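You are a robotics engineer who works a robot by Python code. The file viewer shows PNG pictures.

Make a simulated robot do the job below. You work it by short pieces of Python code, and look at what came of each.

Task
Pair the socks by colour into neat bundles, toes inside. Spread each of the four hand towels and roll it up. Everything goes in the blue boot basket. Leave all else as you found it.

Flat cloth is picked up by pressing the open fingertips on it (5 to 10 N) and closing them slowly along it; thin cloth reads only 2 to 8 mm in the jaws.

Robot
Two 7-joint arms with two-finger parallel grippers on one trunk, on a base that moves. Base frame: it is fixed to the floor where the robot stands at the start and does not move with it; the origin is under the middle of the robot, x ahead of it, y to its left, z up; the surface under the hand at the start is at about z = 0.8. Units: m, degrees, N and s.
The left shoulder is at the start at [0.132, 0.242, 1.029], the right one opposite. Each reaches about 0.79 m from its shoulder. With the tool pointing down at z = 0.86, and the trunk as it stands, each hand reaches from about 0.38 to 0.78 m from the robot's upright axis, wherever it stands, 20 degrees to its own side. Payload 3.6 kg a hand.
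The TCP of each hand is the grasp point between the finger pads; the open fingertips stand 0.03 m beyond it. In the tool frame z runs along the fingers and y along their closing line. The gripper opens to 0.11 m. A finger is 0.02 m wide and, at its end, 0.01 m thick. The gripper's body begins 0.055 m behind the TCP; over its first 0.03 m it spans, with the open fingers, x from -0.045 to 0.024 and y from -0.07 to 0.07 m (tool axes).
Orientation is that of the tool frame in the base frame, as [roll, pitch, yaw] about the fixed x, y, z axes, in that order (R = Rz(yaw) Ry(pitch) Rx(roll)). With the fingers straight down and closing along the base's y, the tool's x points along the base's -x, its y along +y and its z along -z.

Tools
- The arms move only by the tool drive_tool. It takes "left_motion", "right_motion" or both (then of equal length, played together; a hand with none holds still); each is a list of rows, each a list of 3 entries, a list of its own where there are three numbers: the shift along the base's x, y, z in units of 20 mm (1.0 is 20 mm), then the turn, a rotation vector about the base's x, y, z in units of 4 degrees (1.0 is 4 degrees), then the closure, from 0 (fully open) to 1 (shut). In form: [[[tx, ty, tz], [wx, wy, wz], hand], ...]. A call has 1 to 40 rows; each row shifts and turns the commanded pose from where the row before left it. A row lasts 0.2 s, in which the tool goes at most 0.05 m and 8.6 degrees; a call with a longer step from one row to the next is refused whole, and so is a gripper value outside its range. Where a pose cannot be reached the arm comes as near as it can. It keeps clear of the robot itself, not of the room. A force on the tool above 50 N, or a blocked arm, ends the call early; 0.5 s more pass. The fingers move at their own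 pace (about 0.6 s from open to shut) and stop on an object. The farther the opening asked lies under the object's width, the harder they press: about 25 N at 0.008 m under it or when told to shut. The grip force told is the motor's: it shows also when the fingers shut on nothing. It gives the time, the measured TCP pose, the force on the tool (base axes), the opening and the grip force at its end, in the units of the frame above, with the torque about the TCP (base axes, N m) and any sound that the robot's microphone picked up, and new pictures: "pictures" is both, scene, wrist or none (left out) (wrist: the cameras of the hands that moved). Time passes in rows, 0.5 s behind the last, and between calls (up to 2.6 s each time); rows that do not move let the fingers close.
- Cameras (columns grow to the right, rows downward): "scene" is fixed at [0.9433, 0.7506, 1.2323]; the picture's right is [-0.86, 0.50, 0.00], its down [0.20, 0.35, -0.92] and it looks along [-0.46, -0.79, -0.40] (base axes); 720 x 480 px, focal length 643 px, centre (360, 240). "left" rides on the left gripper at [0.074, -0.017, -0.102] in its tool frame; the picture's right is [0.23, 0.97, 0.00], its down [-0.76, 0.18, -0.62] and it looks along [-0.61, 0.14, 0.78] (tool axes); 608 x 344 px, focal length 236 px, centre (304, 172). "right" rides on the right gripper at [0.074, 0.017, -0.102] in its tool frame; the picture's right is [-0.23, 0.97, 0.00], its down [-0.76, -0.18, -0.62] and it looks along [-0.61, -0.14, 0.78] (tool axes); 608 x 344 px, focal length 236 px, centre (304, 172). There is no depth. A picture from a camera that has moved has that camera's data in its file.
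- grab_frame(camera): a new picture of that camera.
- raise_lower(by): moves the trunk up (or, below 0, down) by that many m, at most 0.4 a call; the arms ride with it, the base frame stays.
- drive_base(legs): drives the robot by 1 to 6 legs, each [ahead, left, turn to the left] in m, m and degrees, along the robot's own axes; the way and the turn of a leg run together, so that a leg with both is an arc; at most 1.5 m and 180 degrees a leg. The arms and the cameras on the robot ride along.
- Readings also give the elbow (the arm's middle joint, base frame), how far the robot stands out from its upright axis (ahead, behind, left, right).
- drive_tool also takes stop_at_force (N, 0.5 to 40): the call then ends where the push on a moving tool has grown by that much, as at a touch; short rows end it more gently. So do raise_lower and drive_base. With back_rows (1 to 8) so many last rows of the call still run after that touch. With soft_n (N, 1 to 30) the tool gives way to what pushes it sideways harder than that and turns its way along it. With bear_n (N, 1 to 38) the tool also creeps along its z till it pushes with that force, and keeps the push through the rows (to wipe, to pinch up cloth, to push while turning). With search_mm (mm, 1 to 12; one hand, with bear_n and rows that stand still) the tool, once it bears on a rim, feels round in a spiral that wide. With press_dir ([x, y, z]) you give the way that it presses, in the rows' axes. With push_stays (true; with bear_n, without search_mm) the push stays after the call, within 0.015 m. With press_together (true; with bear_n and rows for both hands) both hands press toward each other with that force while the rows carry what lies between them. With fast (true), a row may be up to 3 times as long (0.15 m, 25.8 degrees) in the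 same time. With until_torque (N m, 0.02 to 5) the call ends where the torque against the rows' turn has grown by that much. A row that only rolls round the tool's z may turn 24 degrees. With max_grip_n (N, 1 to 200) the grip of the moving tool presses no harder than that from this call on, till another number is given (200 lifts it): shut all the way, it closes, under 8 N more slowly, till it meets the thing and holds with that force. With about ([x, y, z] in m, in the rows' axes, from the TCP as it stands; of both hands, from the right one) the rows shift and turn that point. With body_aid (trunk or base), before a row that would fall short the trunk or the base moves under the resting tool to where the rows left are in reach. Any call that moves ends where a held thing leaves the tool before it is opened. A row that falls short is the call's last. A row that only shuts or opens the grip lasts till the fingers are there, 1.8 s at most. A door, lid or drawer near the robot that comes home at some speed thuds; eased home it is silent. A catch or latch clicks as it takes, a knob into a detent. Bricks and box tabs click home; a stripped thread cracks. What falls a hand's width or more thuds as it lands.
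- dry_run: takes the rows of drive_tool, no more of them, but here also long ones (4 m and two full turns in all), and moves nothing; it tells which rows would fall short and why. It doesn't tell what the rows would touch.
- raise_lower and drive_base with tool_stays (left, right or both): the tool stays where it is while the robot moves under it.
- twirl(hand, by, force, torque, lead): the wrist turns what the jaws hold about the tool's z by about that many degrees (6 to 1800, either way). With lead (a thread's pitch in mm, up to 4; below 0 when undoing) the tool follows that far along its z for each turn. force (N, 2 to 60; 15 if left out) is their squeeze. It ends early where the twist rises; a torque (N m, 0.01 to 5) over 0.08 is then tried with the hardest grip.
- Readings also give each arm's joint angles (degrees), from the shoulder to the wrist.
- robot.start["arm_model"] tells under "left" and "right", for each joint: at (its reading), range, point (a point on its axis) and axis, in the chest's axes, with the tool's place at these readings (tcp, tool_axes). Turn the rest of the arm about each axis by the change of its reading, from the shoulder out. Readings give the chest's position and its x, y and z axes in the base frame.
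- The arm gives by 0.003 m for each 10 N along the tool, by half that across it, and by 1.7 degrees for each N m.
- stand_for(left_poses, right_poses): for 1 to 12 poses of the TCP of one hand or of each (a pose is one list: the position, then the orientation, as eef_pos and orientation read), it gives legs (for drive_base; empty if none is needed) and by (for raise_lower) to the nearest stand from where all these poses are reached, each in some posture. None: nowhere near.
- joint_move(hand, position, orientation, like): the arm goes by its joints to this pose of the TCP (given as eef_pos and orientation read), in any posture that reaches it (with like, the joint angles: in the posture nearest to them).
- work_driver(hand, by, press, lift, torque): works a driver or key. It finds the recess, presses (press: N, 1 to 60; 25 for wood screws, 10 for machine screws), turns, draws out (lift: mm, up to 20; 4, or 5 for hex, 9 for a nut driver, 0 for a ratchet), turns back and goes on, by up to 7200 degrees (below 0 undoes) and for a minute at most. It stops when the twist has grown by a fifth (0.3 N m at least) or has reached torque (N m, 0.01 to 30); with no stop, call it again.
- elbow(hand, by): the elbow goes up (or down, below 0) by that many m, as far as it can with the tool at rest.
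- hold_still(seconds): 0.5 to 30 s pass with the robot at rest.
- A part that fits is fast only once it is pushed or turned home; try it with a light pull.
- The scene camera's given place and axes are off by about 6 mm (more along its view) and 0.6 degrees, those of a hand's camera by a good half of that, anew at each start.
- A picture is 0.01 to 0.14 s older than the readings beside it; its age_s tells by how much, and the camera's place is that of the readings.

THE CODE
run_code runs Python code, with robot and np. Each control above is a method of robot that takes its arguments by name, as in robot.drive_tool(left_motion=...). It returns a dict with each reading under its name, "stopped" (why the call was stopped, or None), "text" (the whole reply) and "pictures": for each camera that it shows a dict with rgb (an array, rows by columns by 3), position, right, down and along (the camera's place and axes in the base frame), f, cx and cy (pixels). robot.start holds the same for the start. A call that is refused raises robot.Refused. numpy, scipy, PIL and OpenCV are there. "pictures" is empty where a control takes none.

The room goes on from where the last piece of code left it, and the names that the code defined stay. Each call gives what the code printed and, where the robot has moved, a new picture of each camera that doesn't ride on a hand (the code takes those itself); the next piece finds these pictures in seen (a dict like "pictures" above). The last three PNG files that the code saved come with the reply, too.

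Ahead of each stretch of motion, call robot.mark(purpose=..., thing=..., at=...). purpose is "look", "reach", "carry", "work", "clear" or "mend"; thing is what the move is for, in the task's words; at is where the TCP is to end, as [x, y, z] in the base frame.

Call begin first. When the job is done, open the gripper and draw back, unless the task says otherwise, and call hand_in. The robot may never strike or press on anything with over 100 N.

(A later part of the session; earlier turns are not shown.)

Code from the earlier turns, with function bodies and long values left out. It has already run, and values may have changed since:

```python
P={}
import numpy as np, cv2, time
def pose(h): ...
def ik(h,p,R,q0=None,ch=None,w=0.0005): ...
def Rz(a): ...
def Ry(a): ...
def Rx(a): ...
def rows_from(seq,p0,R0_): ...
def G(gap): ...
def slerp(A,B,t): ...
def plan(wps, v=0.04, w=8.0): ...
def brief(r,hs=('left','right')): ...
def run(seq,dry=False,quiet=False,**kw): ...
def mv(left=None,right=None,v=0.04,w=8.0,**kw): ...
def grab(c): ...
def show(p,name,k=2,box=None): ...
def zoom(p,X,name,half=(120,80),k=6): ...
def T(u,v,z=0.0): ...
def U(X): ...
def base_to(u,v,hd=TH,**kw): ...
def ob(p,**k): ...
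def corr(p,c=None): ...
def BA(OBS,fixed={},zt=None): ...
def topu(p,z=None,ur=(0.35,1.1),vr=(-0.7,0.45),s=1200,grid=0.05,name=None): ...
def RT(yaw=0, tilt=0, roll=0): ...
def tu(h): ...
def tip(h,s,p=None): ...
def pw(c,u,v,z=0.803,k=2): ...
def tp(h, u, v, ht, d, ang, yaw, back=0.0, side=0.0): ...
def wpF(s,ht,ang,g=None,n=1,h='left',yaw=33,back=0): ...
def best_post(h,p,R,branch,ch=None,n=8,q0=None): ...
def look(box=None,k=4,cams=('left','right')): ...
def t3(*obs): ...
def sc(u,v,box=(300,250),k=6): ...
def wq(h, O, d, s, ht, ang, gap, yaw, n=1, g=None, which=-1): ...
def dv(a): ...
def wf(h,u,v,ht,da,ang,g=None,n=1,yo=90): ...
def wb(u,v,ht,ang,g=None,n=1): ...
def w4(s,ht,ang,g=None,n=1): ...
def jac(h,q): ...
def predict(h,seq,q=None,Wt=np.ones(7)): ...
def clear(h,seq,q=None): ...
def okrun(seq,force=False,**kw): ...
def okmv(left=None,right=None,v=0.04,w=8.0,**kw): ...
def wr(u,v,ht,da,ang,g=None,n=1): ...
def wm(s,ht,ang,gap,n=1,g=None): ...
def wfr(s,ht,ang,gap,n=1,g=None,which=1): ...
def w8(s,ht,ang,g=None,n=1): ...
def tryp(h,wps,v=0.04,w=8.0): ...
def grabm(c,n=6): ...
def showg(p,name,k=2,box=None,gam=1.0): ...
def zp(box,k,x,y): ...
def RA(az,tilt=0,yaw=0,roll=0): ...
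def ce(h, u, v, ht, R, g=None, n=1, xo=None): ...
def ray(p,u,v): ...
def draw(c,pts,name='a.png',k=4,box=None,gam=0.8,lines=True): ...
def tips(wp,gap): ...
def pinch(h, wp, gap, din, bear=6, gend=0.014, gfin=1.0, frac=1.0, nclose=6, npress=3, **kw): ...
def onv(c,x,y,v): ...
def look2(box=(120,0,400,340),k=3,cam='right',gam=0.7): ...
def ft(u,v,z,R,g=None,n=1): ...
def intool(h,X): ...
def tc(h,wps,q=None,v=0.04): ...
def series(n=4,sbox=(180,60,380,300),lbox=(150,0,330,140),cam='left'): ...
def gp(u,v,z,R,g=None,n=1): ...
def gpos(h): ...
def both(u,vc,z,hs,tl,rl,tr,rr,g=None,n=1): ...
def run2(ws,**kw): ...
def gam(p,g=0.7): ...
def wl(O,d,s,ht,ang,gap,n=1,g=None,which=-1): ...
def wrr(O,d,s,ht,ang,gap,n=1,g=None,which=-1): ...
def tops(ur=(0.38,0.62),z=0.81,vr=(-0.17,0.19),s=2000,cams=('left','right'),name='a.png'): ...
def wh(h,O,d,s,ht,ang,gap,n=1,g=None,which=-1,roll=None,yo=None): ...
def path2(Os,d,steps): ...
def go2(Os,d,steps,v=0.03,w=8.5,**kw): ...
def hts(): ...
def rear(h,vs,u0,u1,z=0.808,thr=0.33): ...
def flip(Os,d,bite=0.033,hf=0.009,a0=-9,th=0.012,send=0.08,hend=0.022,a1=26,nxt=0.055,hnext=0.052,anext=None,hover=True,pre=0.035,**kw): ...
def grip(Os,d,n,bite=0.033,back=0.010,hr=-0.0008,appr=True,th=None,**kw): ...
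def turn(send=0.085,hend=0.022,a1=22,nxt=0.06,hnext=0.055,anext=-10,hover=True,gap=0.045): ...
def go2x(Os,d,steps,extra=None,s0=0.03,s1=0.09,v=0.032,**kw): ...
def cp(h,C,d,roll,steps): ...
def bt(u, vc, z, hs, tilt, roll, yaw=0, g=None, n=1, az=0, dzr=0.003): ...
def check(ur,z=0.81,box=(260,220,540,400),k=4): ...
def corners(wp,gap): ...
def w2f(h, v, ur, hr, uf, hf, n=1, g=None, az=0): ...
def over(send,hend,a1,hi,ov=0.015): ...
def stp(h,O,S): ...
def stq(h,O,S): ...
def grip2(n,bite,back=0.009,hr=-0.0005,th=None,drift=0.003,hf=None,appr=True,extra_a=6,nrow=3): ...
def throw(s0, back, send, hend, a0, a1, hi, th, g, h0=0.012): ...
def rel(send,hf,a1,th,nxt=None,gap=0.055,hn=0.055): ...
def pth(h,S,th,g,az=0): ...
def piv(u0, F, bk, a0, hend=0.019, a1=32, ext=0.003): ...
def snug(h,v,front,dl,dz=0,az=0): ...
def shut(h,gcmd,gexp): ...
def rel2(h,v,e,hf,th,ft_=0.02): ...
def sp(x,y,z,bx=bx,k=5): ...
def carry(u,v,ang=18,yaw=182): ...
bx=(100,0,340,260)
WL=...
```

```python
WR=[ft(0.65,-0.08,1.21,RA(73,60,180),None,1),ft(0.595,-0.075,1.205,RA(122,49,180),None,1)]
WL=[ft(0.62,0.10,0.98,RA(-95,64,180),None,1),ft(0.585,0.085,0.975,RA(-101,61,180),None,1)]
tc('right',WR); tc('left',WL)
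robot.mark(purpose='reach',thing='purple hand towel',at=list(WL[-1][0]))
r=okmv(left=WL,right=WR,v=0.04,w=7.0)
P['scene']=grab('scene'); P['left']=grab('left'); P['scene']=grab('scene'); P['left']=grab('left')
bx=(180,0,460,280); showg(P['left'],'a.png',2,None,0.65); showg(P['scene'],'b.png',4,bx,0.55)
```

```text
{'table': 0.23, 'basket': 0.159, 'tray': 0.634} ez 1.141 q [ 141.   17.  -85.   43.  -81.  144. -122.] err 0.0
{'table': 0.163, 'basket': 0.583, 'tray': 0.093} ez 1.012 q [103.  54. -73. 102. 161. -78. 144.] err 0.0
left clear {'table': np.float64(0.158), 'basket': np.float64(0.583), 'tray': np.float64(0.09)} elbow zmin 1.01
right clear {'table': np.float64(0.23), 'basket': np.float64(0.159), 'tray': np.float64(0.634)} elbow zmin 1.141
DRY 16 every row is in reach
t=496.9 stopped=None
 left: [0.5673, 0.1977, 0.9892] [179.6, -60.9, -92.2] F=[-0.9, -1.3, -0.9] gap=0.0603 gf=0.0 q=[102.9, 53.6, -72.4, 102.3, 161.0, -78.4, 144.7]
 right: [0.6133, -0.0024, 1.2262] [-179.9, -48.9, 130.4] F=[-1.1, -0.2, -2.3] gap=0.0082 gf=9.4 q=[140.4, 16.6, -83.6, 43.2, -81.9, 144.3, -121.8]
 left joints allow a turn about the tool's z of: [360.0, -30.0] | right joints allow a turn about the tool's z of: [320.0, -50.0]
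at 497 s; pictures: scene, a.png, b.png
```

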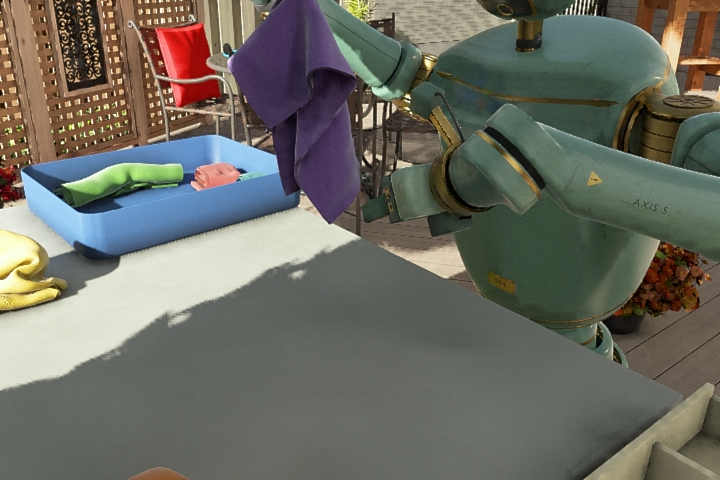

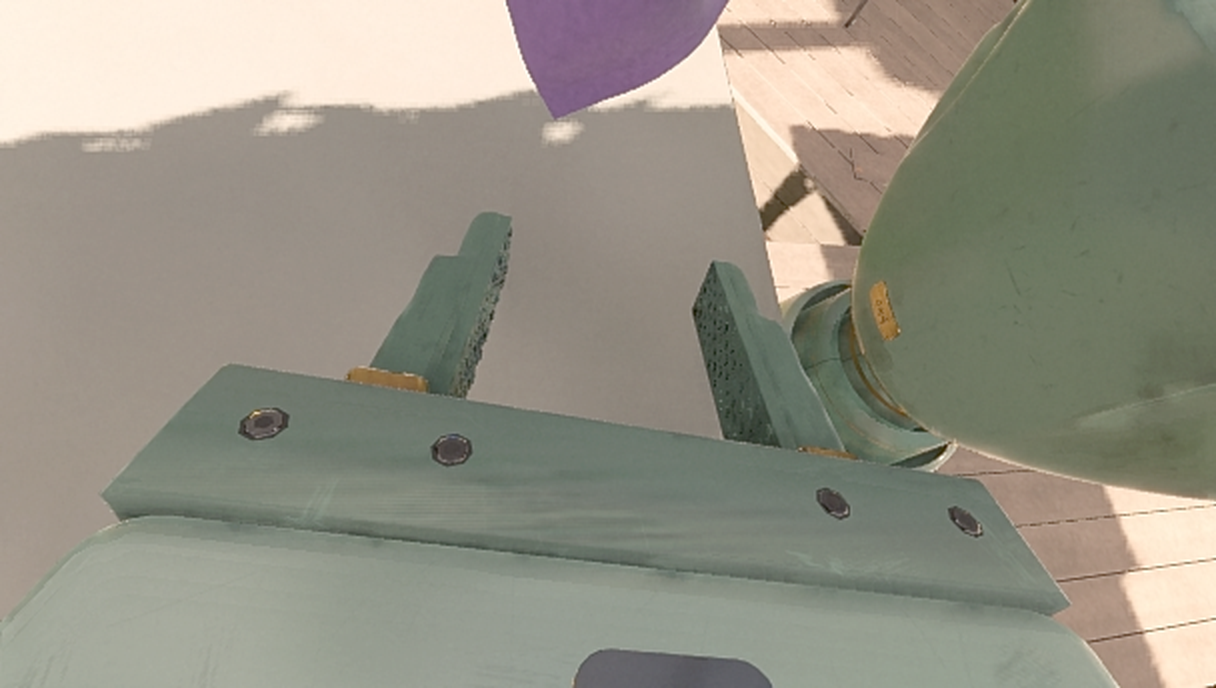

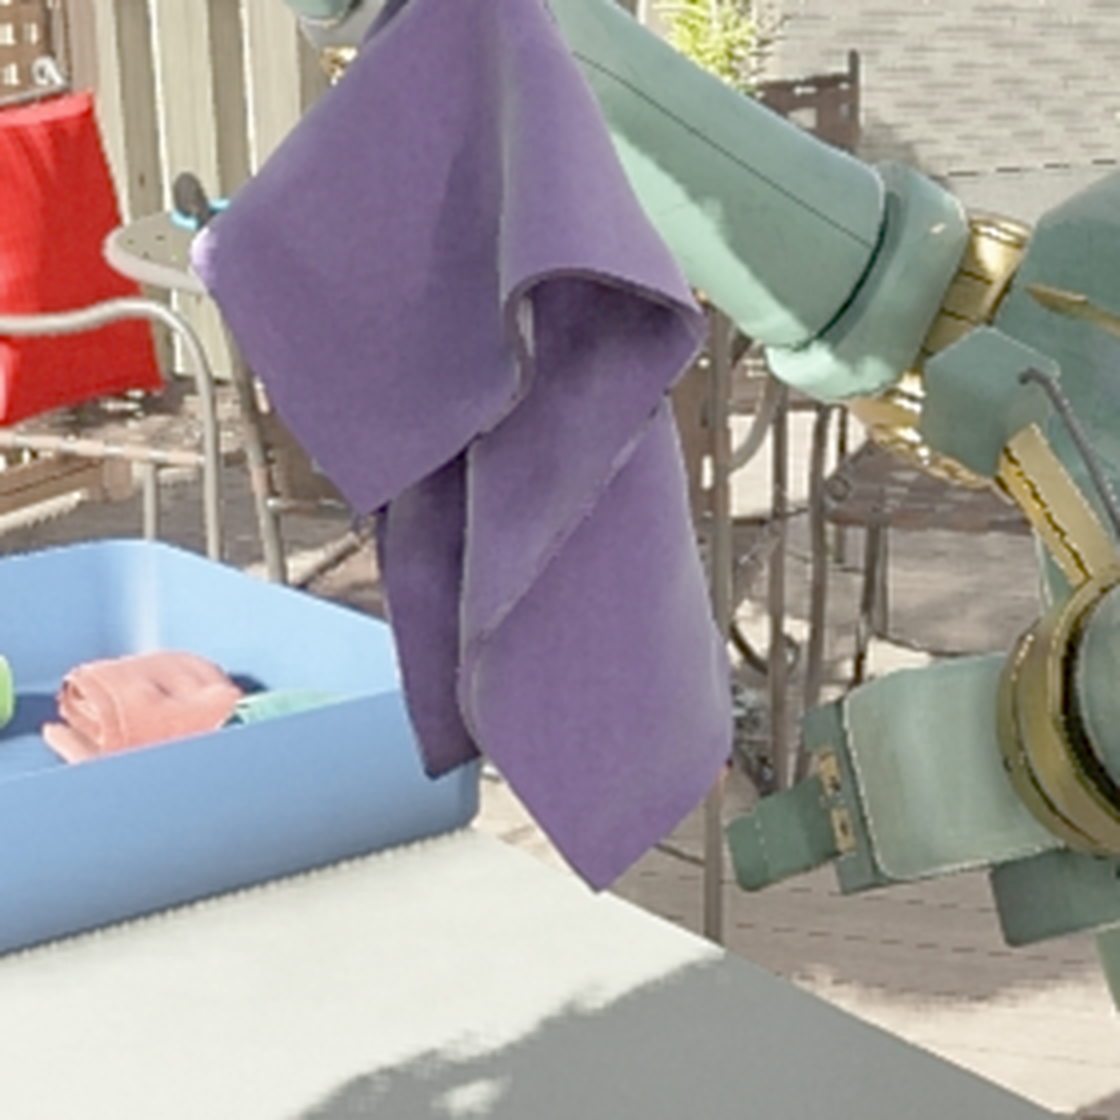

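```python
def edge3(c1,pts1,c2,poly2):
    # for each pixel in c1, the point on polyline poly2 of c2 that fits best
    out=[]; poly2=np.array(poly2,float); S=np.vstack([np.linspace(a,b,40) for a,b in zip(poly2[:-1],poly2[1:])])
    for x,y in pts1:
        R_=[t3((c1,x,y),(c2,a,b)) for a,b in S]; i=int(np.argmin([q[1] for q in R_])); out.append((R_[i][0].round(3).tolist(),float(R_[i][1]),S[i].round(0).tolist()))
    return out
print(t3(('left',555/2,118/2),('scene',329.5,222.5)))
z=lambda x,y: zp(bx,4,x,y)
for e in edge3('left',[(610/2,98/2),(660/2,78/2),(700/2,45/2)],'scene',[z(598,890),z(725,765),z(730,700)]): print('R',e)
for e in edge3('left',[(535/2,80/2),(518/2,40/2),(507/2,5/2)],'scene',[z(598,890),z(470,740),z(468,660)]): print('L',e)
```

```text
(array([ 0.5873, -0.0263,  0.9235]), np.float64(0.0027))
R ([0.582, 0.036, 0.993], 0.0001, [362.0, 181.0])
R ([0.555, 0.004, 0.977], 0.0, [362.0, 182.0])
R ([0.532, -0.024, 0.974], 0.0001, [362.0, 177.0])
L ([0.599, -0.032, 0.942], 0.0003, [318.0, 209.0])
L ([0.607, -0.039, 0.955], 0.0003, [309.0, 198.0])
L ([0.612, -0.047, 0.965], 0.0003, [302.0, 191.0])
at 497 s; pictures: none, as the robot has not moved
```

```python
for az,tl,tp_ in ((150,35,(0.56,-0.08,1.18)),(165,20,(0.56,-0.08,1.17)),(180,0,(0.57,-0.08,1.17)),(180,-20,(0.60,-0.08,1.19)),(195,-20,(0.60,-0.08,1.19)),(200,-35,(0.62,-0.08,1.20)),(215,-40,(0.62,-0.08,1.20))):
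    WR=[ft(0.5*(0.595+tp_[0]),-0.08,0.5*(1.205+tp_[2])-0.01,RA(0.5*(122+az),0.5*(49+tl),180),None,1),ft(*tp_,RA(az,tl,180),None,1)]
    print(az,tl,end=' '); tc('right',WR)
for az,tl in ((-115,55),(-125,52),(-125,60),(-135,50)):
  for pos in ((0.56,0.0,0.93),(0.52,0.03,0.93)):
    WL=[ft(*pos,RA(az,tl,180),None,1)]
    print(az,tl,pos,end=' '); tc('left',WL)
```

```text
150 35 {'table': 0.238, 'basket': 0.188, 'tray': 0.634} ez 1.199 q [ 144.   15.  -90.   57.  -97.  161. -156.] err 0.0304
165 20 {'table': 0.239, 'basket': 0.189, 'tray': 0.62} ez 1.201 q [ 142.   15.  -79.   71. -115.  164. -163.] err 0.0573
180 0 {'table': 0.239, 'basket': 0.189, 'tray': 0.606} ez 1.201 q [ 147.   16.  -82.   80. -113.  145. -165.] err 0.0622
180 -20 {'table': 0.24, 'basket': 0.192, 'tray': 0.619} ez 1.208 q [ 160.   15.  -94.   72. -108.  129. -167.] err 0.0627
195 -20 {'table': 0.24, 'basket': 0.188, 'tray': 0.583} ez 1.206 q [ 144.   22.  -77.  100. -114.  123. -153.] err 0.1042
200 -35 {'table': 0.24, 'basket': 0.189, 'tray': 0.602} ez 1.208 q [ 156.   25.  -86.   85. -108.  110. -170.] err 0.0888
215 -40 {'table': 0.239, 'basket': 0.181, 'tray': 0.593} ez 1.19 q [ 142.   32.  -75.  111. -112.   98. -156.] err 0.099
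-115 55 (0.56, 0.0, 0.93) {'table': 0.149, 'basket': 0.503, 'tray': 0.088} ez 1.008 q [103.  38. -77.  98. 156. -81. 143.] err 0.0
-115 55 (0.52, 0.03, 0.93) {'table': 0.152, 'basket': 0.532, 'tray': 0.087} ez 1.007 q [102.  46. -76. 110. 155. -78. 145.] err 0.0
-125 52 (0.56, 0.0, 0.93) {'table': 0.156, 'basket': 0.486, 'tray': 0.095} ez 1.015 q [105.  32. -78.  91. 163. -94. 141.] err 0.0
-125 52 (0.52, 0.03, 0.93) {'table': 0.156, 'basket': 0.515, 'tray': 0.094} ez 1.014 q [104.  40. -77. 103. 162. -90. 143.] err 0.0
-125 60 (0.56, 0.0, 0.93) {'table': 0.111, 'basket': 0.491, 'tray': 0.053} ez 0.971 q [ 95.  31. -67.  89. 163. -98. 143.] err 0.0
-125 60 (0.52, 0.03, 0.93) {'table': 0.112, 'basket': 0.52, 'tray': 0.049} ez 0.969 q [ 93.  40. -66. 101. 163. -94. 143.] err 0.0
-135 50 (0.56, 0.0, 0.93) {'table': 0.112, 'basket': 0.467, 'tray': 0.068} ez 0.972 q [  95.   22.  -61.   83.  164. -119.  153.] err 0.0
-135 50 (0.52, 0.03, 0.93) {'table': 0.1, 'basket': 0.495, 'tray': 0.042} ez 0.96 q [  92.   30.  -58.   97.  164. -116.  156.] err 0.0
at 497 s; pictures: none, as the robot has not moved
```

```python
WR=[ft(0.582,-0.068,1.20,RA(137,47,180),None,3)]
Rl=RA(-128,55,180); zl=U(Rl.apply([0,0,1]))
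Bp=np.array([0.562,-0.023,0.92])
WL=[ft(*(Bp+[0,0,0.012]-0.06*zl),Rl,G(0.10),3)]
tc('right',WR); tc('left',WL); tc('left',WL+[ft(*(Bp+[0,0,0.017]+0.025*zl),Rl,None,1)])
r=okmv(left=WL,right=WR,v=0.04,w=7.0)
for i in range(2): P['scene']=grab('scene'); P['left']=grab('left')
bx=(220,20,480,280); showg(P['left'],'a.png',2,None,0.65); showg(P['scene'],'b.png',4,bx,0.55)
```

```text
{'table': 0.238, 'basket': 0.189, 'tray': 0.634} ez 1.198 q [ 145.   11. -101.   40.  -84.  163. -154.] err 0.0137
{'table': 0.089, 'basket': 0.505, 'tray': 0.058} ez 0.949 q [  90.   18.  -44.   78.  164. -131.  167.] err 0.0068
{'table': 0.042, 'basket': 0.444, 'tray': 0.049} ez 0.902 q [  81.   14.  -43.   88.  151. -123.  168.] err 0.0068
left clear {'table': np.float64(0.089), 'basket': np.float64(0.505), 'tray': np.float64(0.058)} elbow zmin 0.949
right clear {'table': np.float64(0.238), 'basket': np.float64(0.188), 'tray': np.float64(0.634)} elbow zmin 1.197
DRY 4 left hand would fall short: row 4 (row 4: joint 5 at its end (1 is at the shoulder); short by 0.005 m and 2.0 degrees; another posture of the arm reaches the last pose; with body_aid the robot looks for a place from which the rows are in reach)
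right hand would fall short: row 4 (row 4: joint 6 at its end (1 is at the shoulder); short by 0.002 m and 3.0 degrees; the last pose is in reach with the trunk moved by 0.05 m; with body_aid the robot looks for a place from which the rows are in reach)
NOT RUN
at 499 s; pictures: scene, a.png, b.png
```

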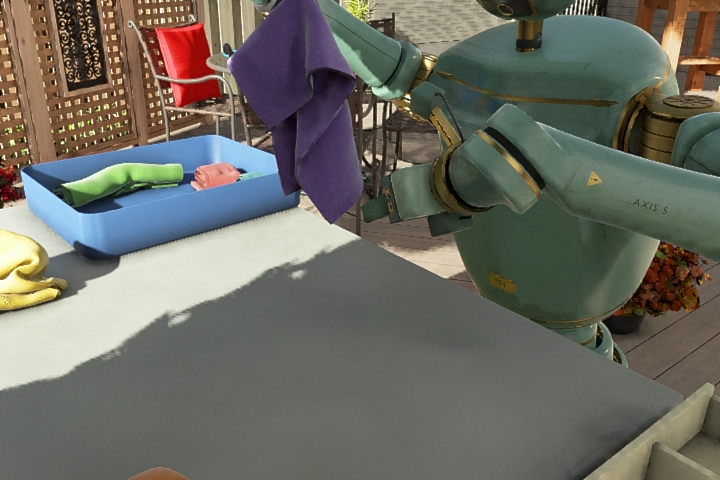

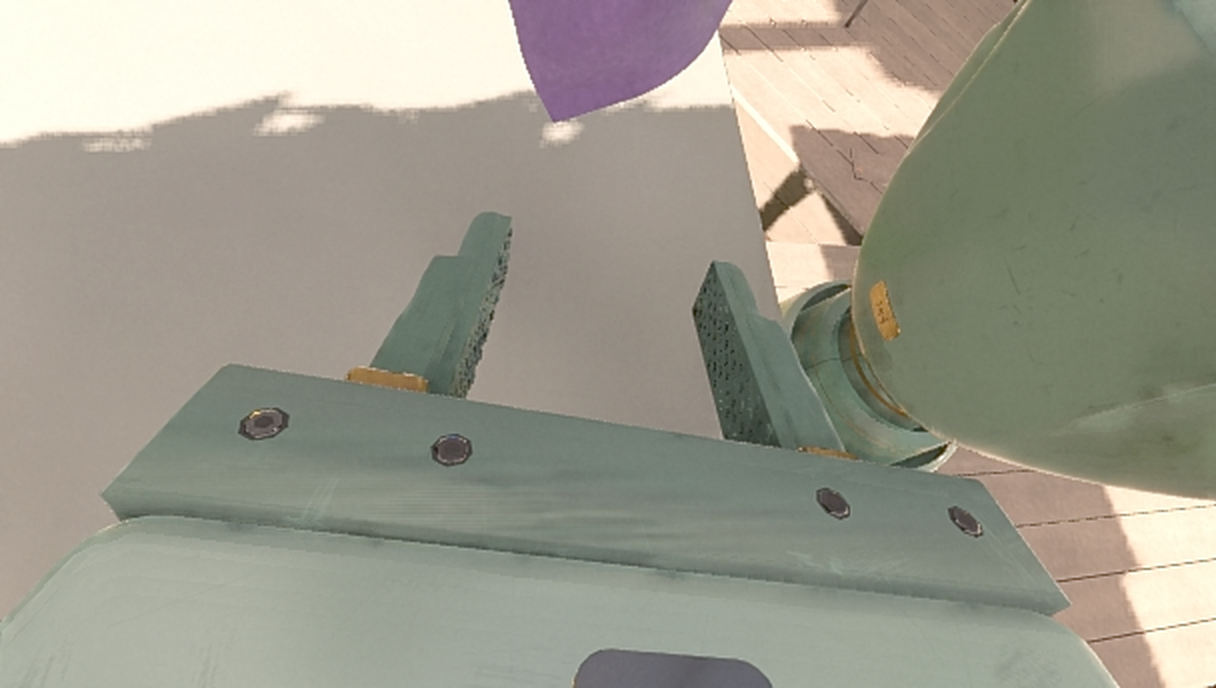

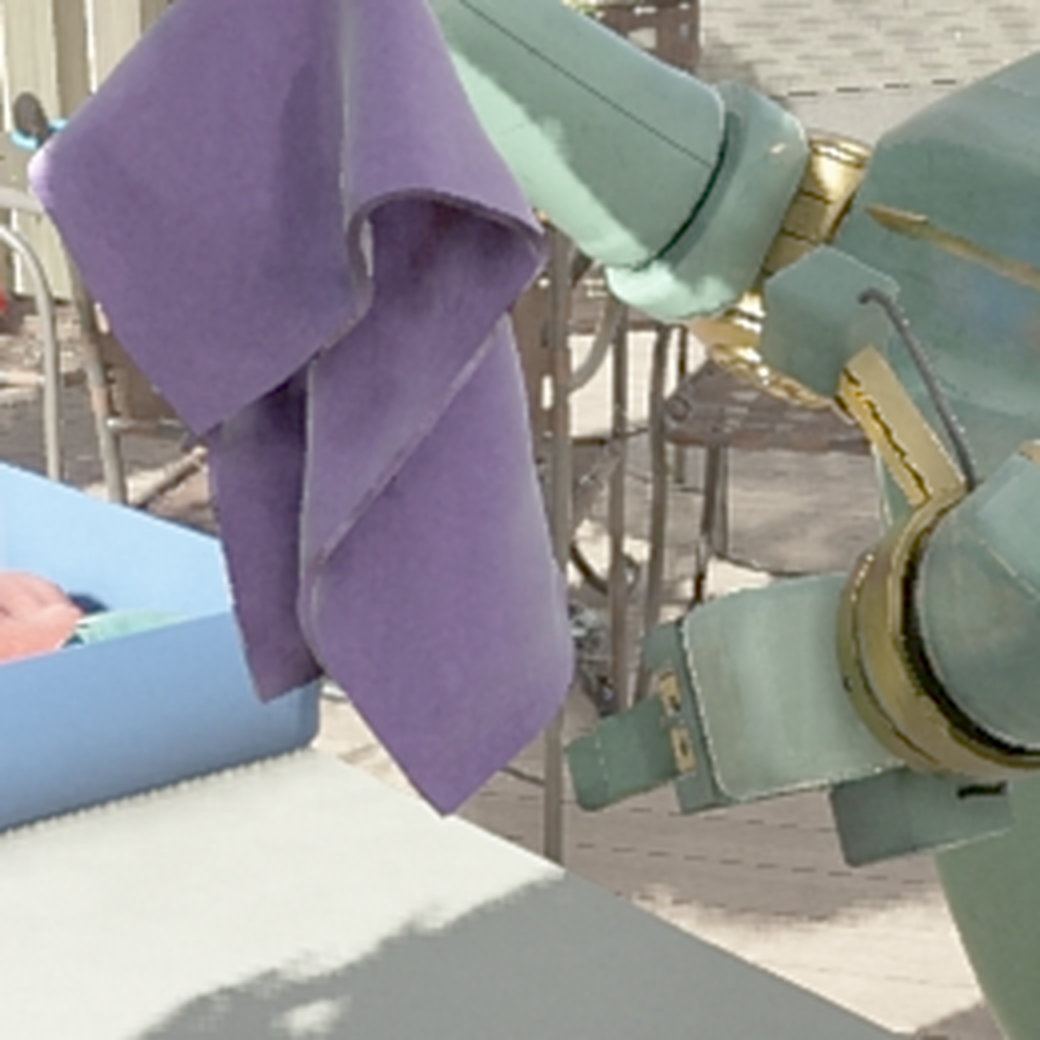

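```python
for az,tl,tp_ in ((130,48,(0.59,-0.082,1.20)),(132,52,(0.585,-0.08,1.205)),(135,55,(0.575,-0.075,1.205))):
    WR=[ft(*tp_,RA(az,tl,180),None,3)]; print(az,end=' '); tc('right',WR)
Bp=np.array([0.574,-0.036,0.921])
for az,tl in ((-115,55),(-120,52),(-124,50),(-120,56)):
    Rl=RA(az,tl,180); zl=U(Rl.apply([0,0,1]))
    WL=[ft(*(Bp+[0,0,0.008]-0.045*zl),Rl,G(0.10),3)]
    print(az,tl); tc('left',WL); tc('left',WL+[ft(*(Bp+[0,0,0.017]+0.025*zl),Rl,None,1)])
```

```text
130 {'table': 0.238, 'basket': 0.187, 'tray': 0.634} ez 1.195 q [ 144.   12. -100.   36.  -86.  164. -151.] err 0.0
132 {'table': 0.237, 'basket': 0.186, 'tray': 0.634} ez 1.193 q [ 146.   13. -108.   38.  -71.  158. -149.] err 0.003
135 {'table': 0.237, 'basket': 0.185, 'tray': 0.634} ez 1.19 q [ 145.   12. -106.   38.  -74.  164. -154.] err 0.0007
-115 55
{'table': 0.16, 'basket': 0.509, 'tray': 0.097} ez 1.017 q [106.  33. -77.  89. 161. -87. 144.] err 0.0
{'table': 0.146, 'basket': 0.45, 'tray': 0.089} ez 1.006 q [103.  29. -78.  94. 152. -77. 145.] err 0.0
-120 52
{'table': 0.162, 'basket': 0.499, 'tray': 0.099} ez 1.019 q [108.  30. -78.  84. 164. -94. 144.] err 0.0
{'table': 0.153, 'basket': 0.442, 'tray': 0.099} ez 1.013 q [105.  26. -79.  90. 155. -84. 144.] err 0.0
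-124 50
{'table': 0.161, 'basket': 0.49, 'tray': 0.099} ez 1.019 q [ 105.   26.  -71.   80.  163. -104.  148.] err 0.0
{'table': 0.136, 'basket': 0.435, 'tray': 0.089} ez 0.996 q [101.  23. -72.  87. 153. -94. 148.] err 0.0
-120 56
{'table': 0.15, 'basket': 0.502, 'tray': 0.093} ez 1.01 q [103.  30. -73.  84. 164. -96. 144.] err 0.0
{'table': 0.131, 'basket': 0.444, 'tray': 0.079} ez 0.991 q [100.  26. -74.  90. 154. -85. 144.] err 0.0
at 499 s; pictures: none, as the robot has not moved
```

```python
WR=[ft(0.585,-0.08,1.203,RA(129,51,180),None,3)]
Bp=np.array([0.572,-0.032,0.923])
Rl=RA(-120,53,180); zl=U(Rl.apply([0,0,1]))
WL=[ft(*(Bp+[0,0,0.008]-0.048*zl),Rl,G(0.10),3)]
r=okmv(left=WL,right=WR,v=0.04,w=7.0)
for i in range(2): P['scene']=grab('scene'); P['left']=grab('left')
bx=(220,20,480,280); showg(P['left'],'a.png',2,None,0.65); showg(P['scene'],'b.png',4,bx,0.55)
```

```text
left clear {'table': np.float64(0.161), 'basket': np.float64(0.507), 'tray': np.float64(0.099)} elbow zmin 1.019
right clear {'table': np.float64(0.237), 'basket': np.float64(0.185), 'tray': np.float64(0.634)} elbow zmin 1.192
DRY 3 every row is in reach
t=499.9 stopped=None
 left: [0.5931, 0.1115, 0.9777] [-179.6, -52.9, -111.8] F=[-0.8, -1.3, -0.7] gap=0.1002 gf=0.0 q=[107.3, 30.6, -75.4, 84.9, 164.0, -95.7, 144.5]
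 right: [0.6079, -0.0066, 1.2223] [179.8, -51.0, 137.7] F=[-1.1, 0.2, -1.9] gap=0.0082 gf=10.1 q=[140.9, 15.1, -87.8, 40.4, -84.4, 154.9, -136.7]
 left joints allow a turn about the tool's z of: [360.0, -20.0] | right joints allow a turn about the tool's z of: [330.0, -30.0]
at 500 s; pictures: scene, a.png, b.png
```

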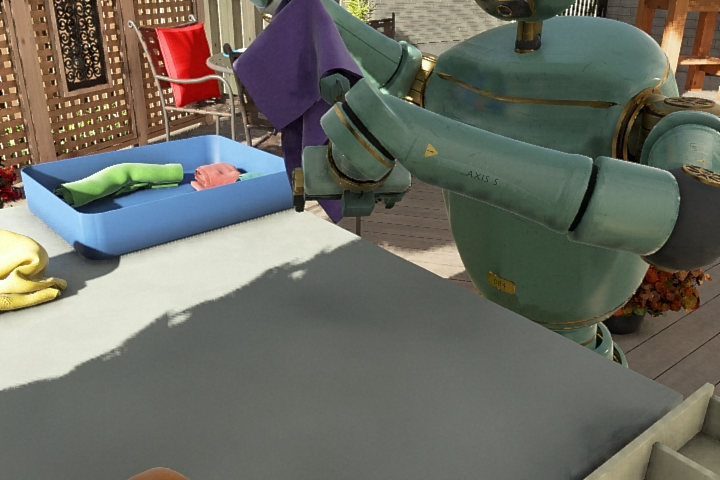

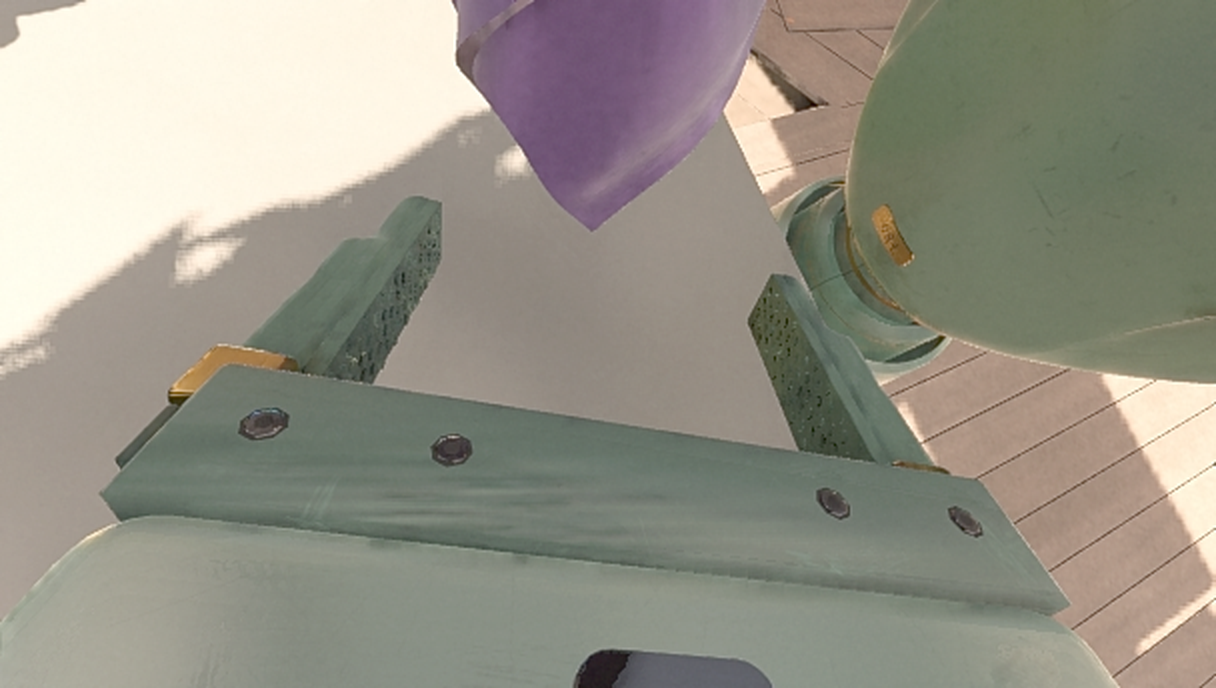

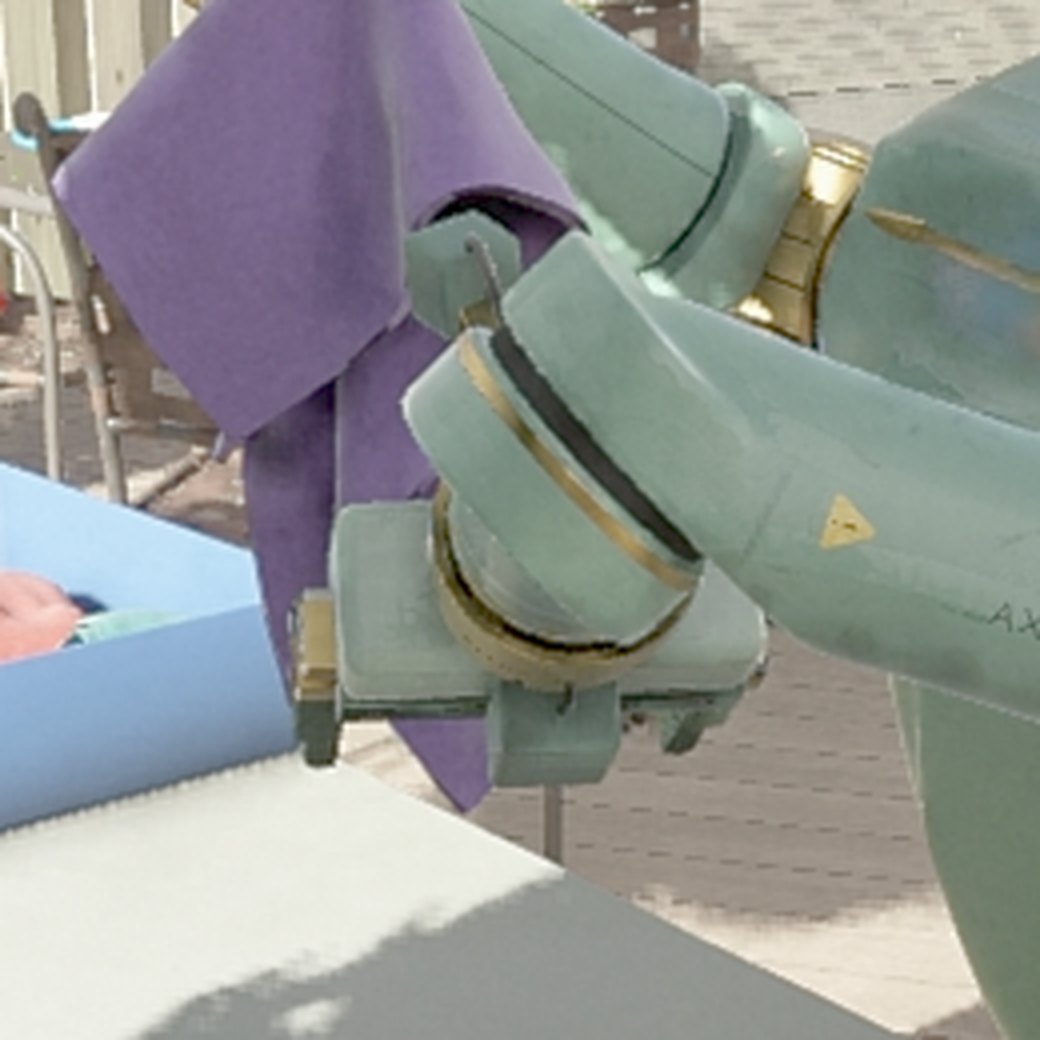

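```python
X,res=t3(('left',593/2,231/2),('scene',336.75,223)); print(X,res,intool('left',X))
print([tuple(onv('scene',220+480/4,20+190/4,v)) for v in (0.03,0.0,-0.03)],[tuple(onv('scene',220+585/4,20+222/4,v)) for v in (0.0,-0.03,-0.06)])
print('cam',U(P['left']['position']),'grip',gpos('right'))
print(t3(('left',458/2,62/2),('scene',220+335/4,20+650/4)))
```

```text
[ 0.5737 -0.0277  0.9171] 0.0013 [-0.0137  0.001   0.0823]
[(np.float64(0.609), np.float64(0.03), np.float64(1.127)), (np.float64(0.586), np.float64(0.0), np.float64(1.122)), (np.float64(0.563), np.float64(-0.03), np.float64(1.116))] [(np.float64(0.546), np.float64(0.0), np.float64(1.109)), (np.float64(0.522), np.float64(-0.03), np.float64(1.103)), (np.float64(0.497), np.float64(-0.06), np.float64(1.097))]
cam [0.63544704 0.04548968 1.098     ] grip [ 0.59276684 -0.08834884  1.21286025]
(array([ 0.6088, -0.0584,  0.9757]), np.float64(0.0067))
at 500 s; pictures: none, as the robot has not moved
```

```python
p,R=pose('left')[:2]
pg=p+R.apply([0.0045,0.001,0.061])
robot.mark(purpose='reach',thing='purple hand towel',at=list(pg))
r=okmv(left=[(pg,R,G(0.085),3)],v=0.04)
P['left']=grab('left'); showg(P['left'],'c.png',2,None,0.65)
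```

```text
left clear {'table': np.float64(0.146), 'basket': np.float64(0.453), 'tray': np.float64(0.091)} elbow zmin 1.006
DRY 3 every row is in reach
t=501.4 stopped=None
 left: [0.5733, 0.0641, 0.9437] [-179.5, -53.0, -111.7] F=[-0.9, -1.0, -0.6] gap=0.0853 gf=0.1 q=[103.4, 27.6, -76.5, 91.1, 154.9, -85.2, 144.5]
 left joints allow a turn about the tool's z of: [360.0, -30.0]
at 502 s; pictures: scene, c.png
```

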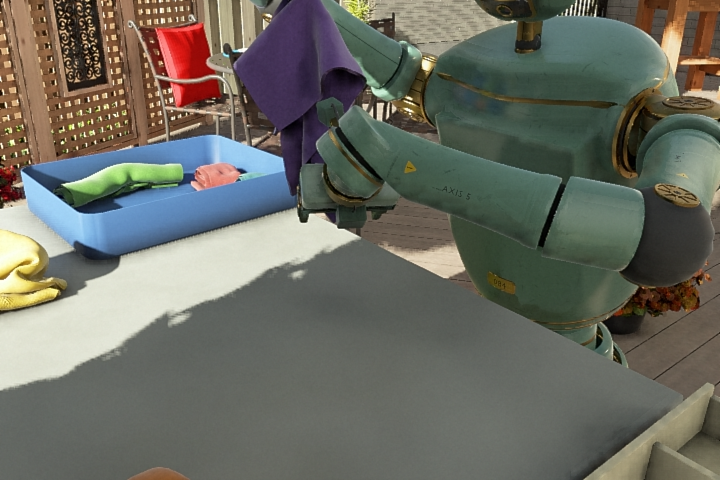

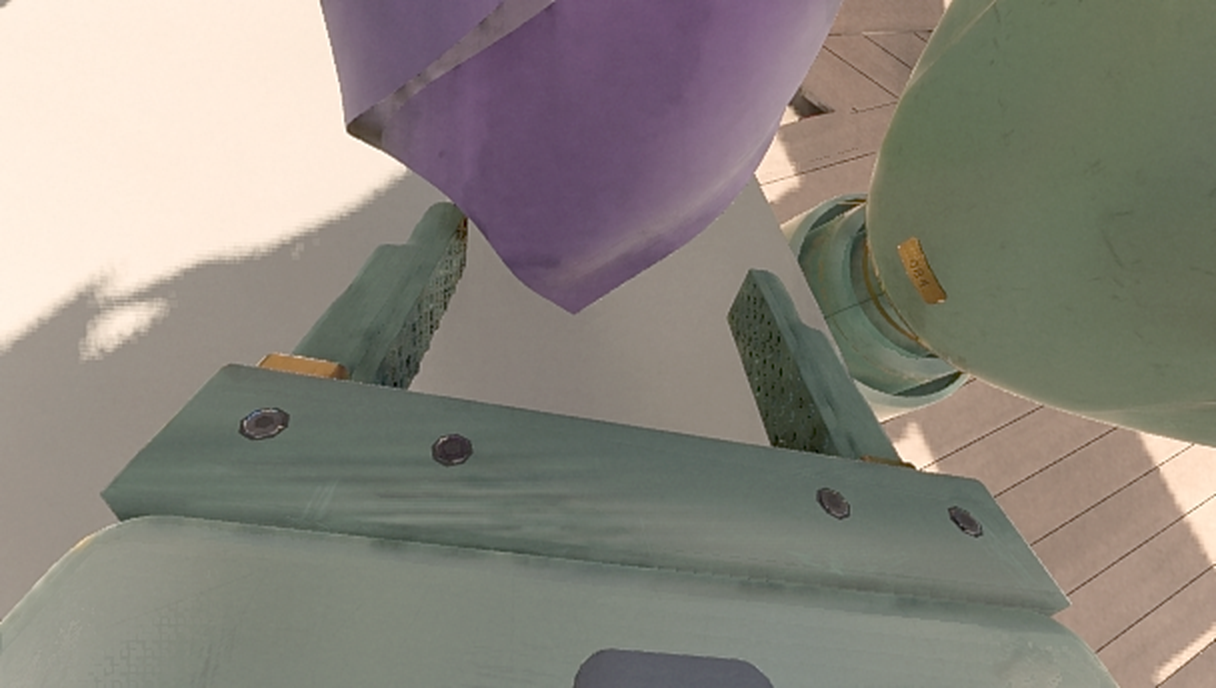

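```python
pc=corr(P['left']); p,R=pose('left')[:2]
o=R.inv().apply(pc['position']-p); dd=R.inv().apply(ray(pc,573/2,315/2))
for zz in (0.015,0.025,0.035): print((o+dd*(zz-o[2])/dd[2]).round(4))
r=okmv(left=[(p+R.apply([0.002,-0.002,0.007]),R,G(0.05),2),(p+R.apply([0.002,-0.002,0.007]),R,G(0.014),3),(p+R.apply([0.002,-0.002,0.007]),R,1.0,2)],v=0.04)
P['left']=grab('left'); showg(P['left'],'c.png',2,None,0.65)
```

```text
[-0.0118 -0.0061  0.015 ]
[-0.0186 -0.0053  0.025 ]
[-0.0254 -0.0045  0.035 ]
left clear {'table': np.float64(0.144), 'basket': np.float64(0.446), 'tray': np.float64(0.09)} elbow zmin 1.004
DRY 7 every row is in reach
t=509.8 stopped=None
 left: [0.5727, 0.0571, 0.9415] [179.9, -53.1, -111.3] F=[-0.9, -0.9, -0.8] gap=0.004 gf=25.0 q=[103.1, 26.7, -76.7, 90.8, 154.4, -84.6, 144.7]
 left joints allow a turn about the tool's z of: [360.0, -40.0]
at 510 s; pictures: scene, c.png
```

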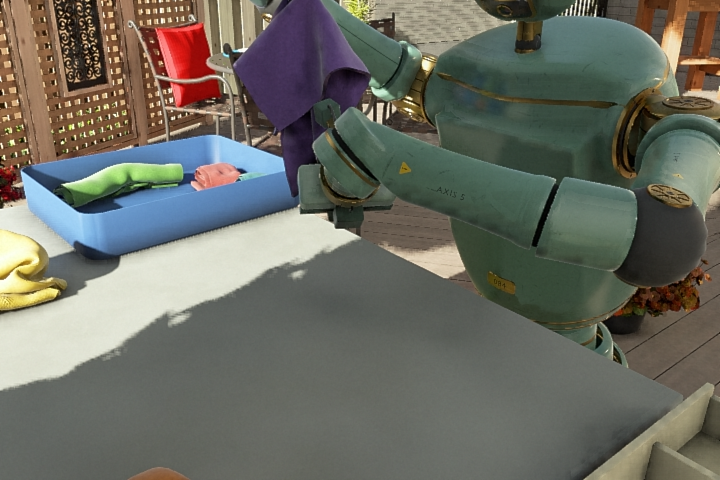

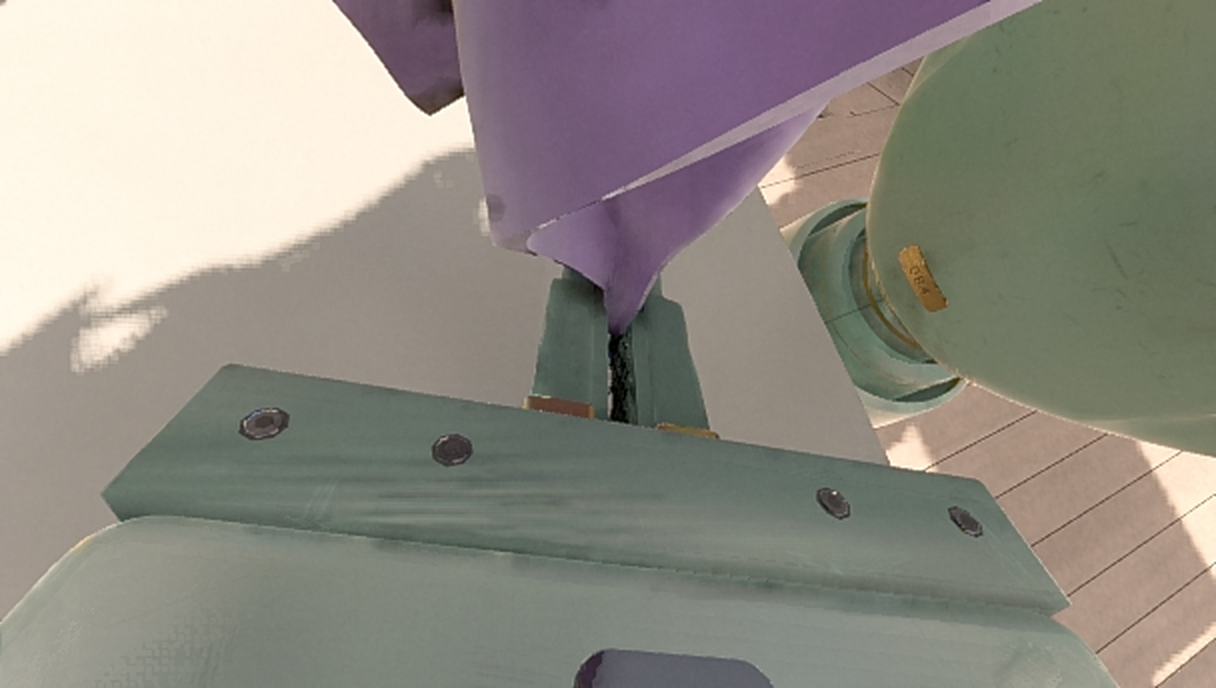

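```python
WL=[ft(0.575,-0.01,1.0,RA(-110,55,152),None,1),ft(0.60,0.015,1.10,RA(-100,56,118),None,1),ft(0.625,0.03,1.19,RA(-92,56,78),None,1),ft(0.645,0.03,1.255,RA(-85,56,36),None,1),ft(0.655,0.03,1.275,RA(-80,56,0),None,1)]
WR=[ft(0.59,-0.135,1.165,RA(118,54,168),None,1),ft(0.59,-0.185,1.105,RA(110,57,145),None,1),ft(0.595,-0.21,1.07,RA(104,61,105),G(0.06),1),ft(0.61,-0.22,1.045,RA(100,64,52),None,1),ft(0.63,-0.19,1.03,RA(96,66,0),None,1)]
robot.mark(purpose='carry',thing='purple hand towel',at=list(WL[-1][0]))
r=okmv(left=WL,right=WR,v=0.04,w=8.5)
for i in range(2):
    for c in ['scene','left','right']: P[c]=grab(c)
bx=(130,0,430,330); showg(P['right'],'a.png',2,None,0.65); showg(P['scene'],'b.png',3,bx,0.55); showg(P['left'],'c.png',2,None,0.65)
```

```text
left clear {'table': np.float64(0.15), 'basket': np.float64(0.472), 'tray': np.float64(0.093)} elbow zmin 1.01
right clear {'table': np.float64(0.206), 'basket': np.float64(0.128), 'tray': np.float64(0.634)} elbow zmin 1.069
DRY 27 every row is in reach
t=516.2 stopped=None
 left: [0.6354, 0.1518, 1.2921] [-180.0, 56.3, 108.3] F=[-0.5, -1.3, -1.7] gap=0.0036 gf=24.1 q=[128.0, 12.2, -30.7, 54.7, 142.5, -126.8, 25.4]
 right: [0.658, -0.1209, 1.0421] [-179.9, 66.0, -75.7] F=[-0.9, -1.1, -1.6] gap=0.0605 gf=0.1 q=[124.8, 57.8, -96.2, 86.9, -45.2, 86.1, 82.3]
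 left joints allow a turn about the tool's z of: [220.0, -160.0] | right joints allow a turn about the tool's z of: [110.0, -260.0]
at 517 s; pictures: scene, a.png, b.png, c.png
```

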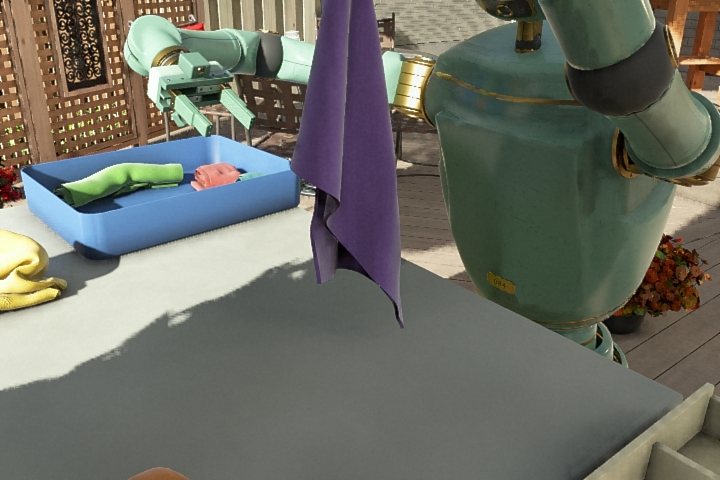

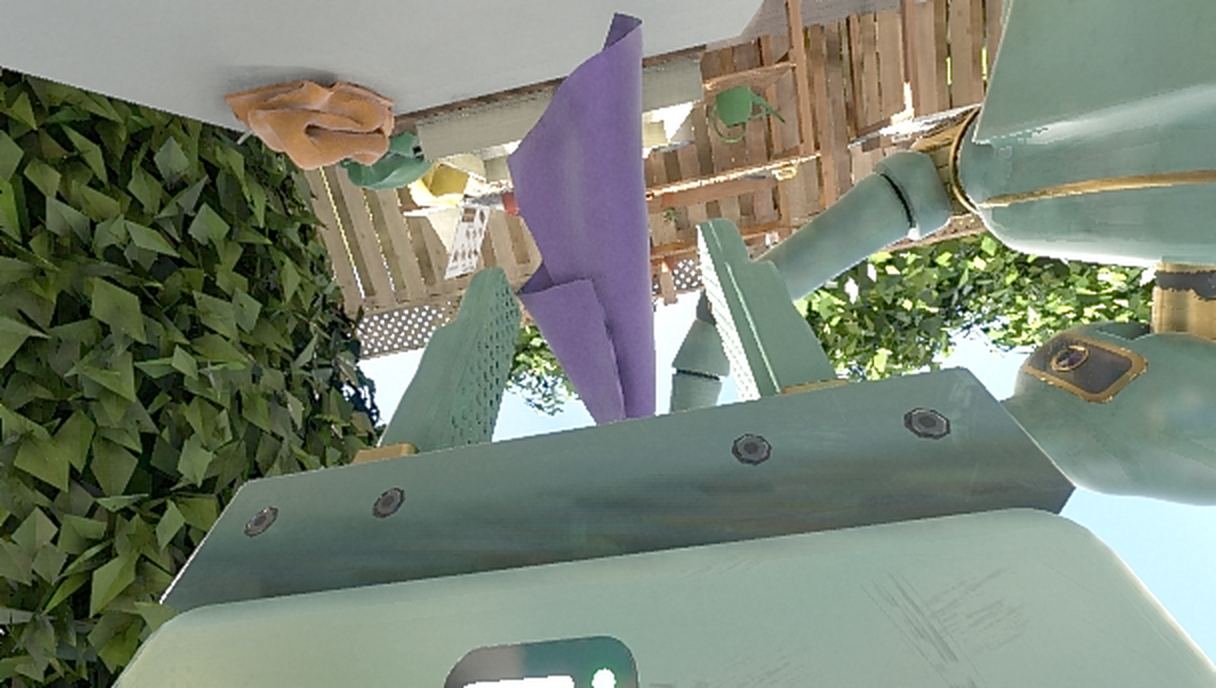

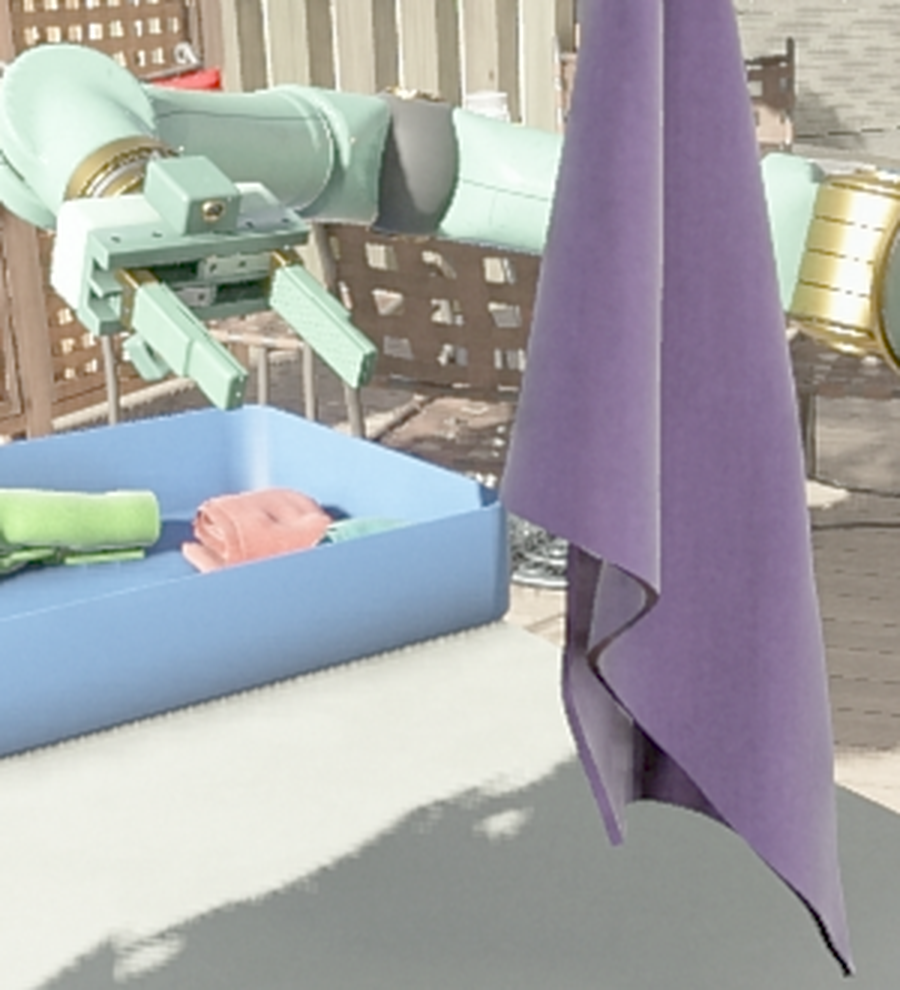

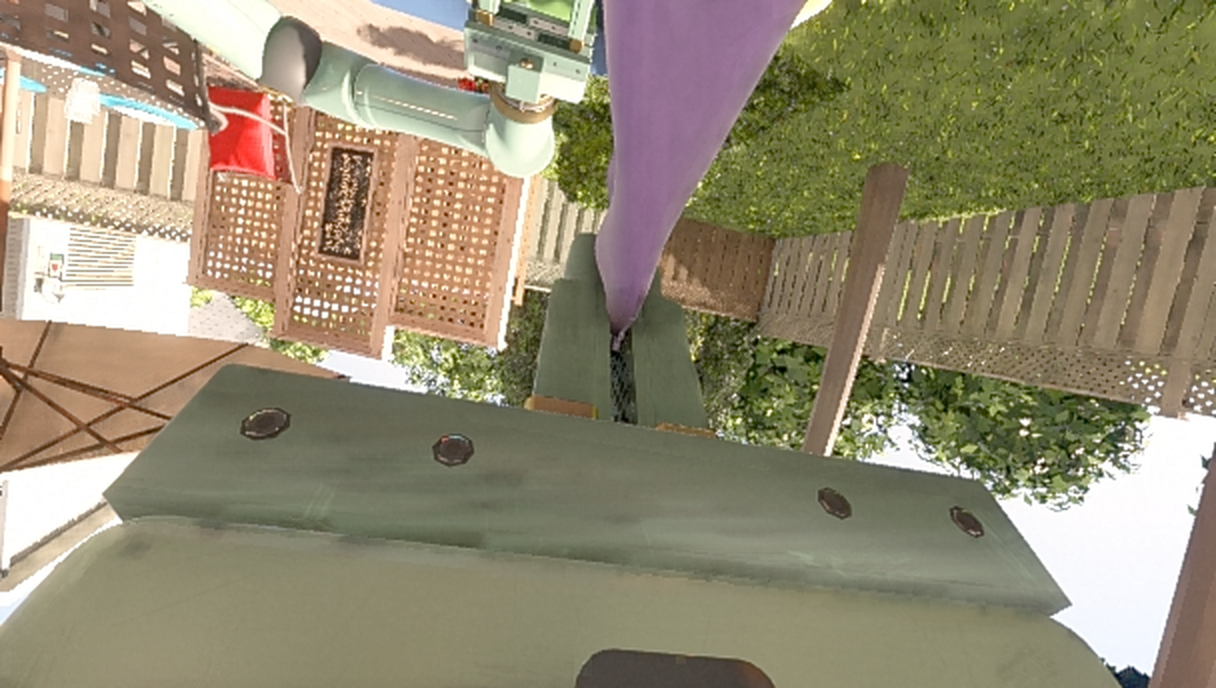

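```python
for c in ['scene','left','right']: P[c]=grab(c)
showg(P['right'],'a.png',8,(230,90,350,215),0.55); showg(P['scene'],'b.png',6,(270,100,420,300),0.5)
print(gpos('left'))
print('fold',t3(('right',520/2,292/2),('scene',130+505/3,512/3)))
print([tuple(onv('right',590/2,280/2,v)) for v in (0.02,0.0,-0.02,-0.04)])
```

```text
[0.6530579  0.04277756 1.28377733]
fold (array([0.7185, 0.1096, 1.0533]), np.float64(0.0033))
[(np.float64(0.645), np.float64(0.02), np.float64(1.05)), (np.float64(0.644), np.float64(0.0), np.float64(1.049)), (np.float64(0.643), np.float64(-0.02), np.float64(1.047)), (np.float64(0.642), np.float64(-0.04), np.float64(1.045))]
at 520 s; pictures: a.png, b.png
```

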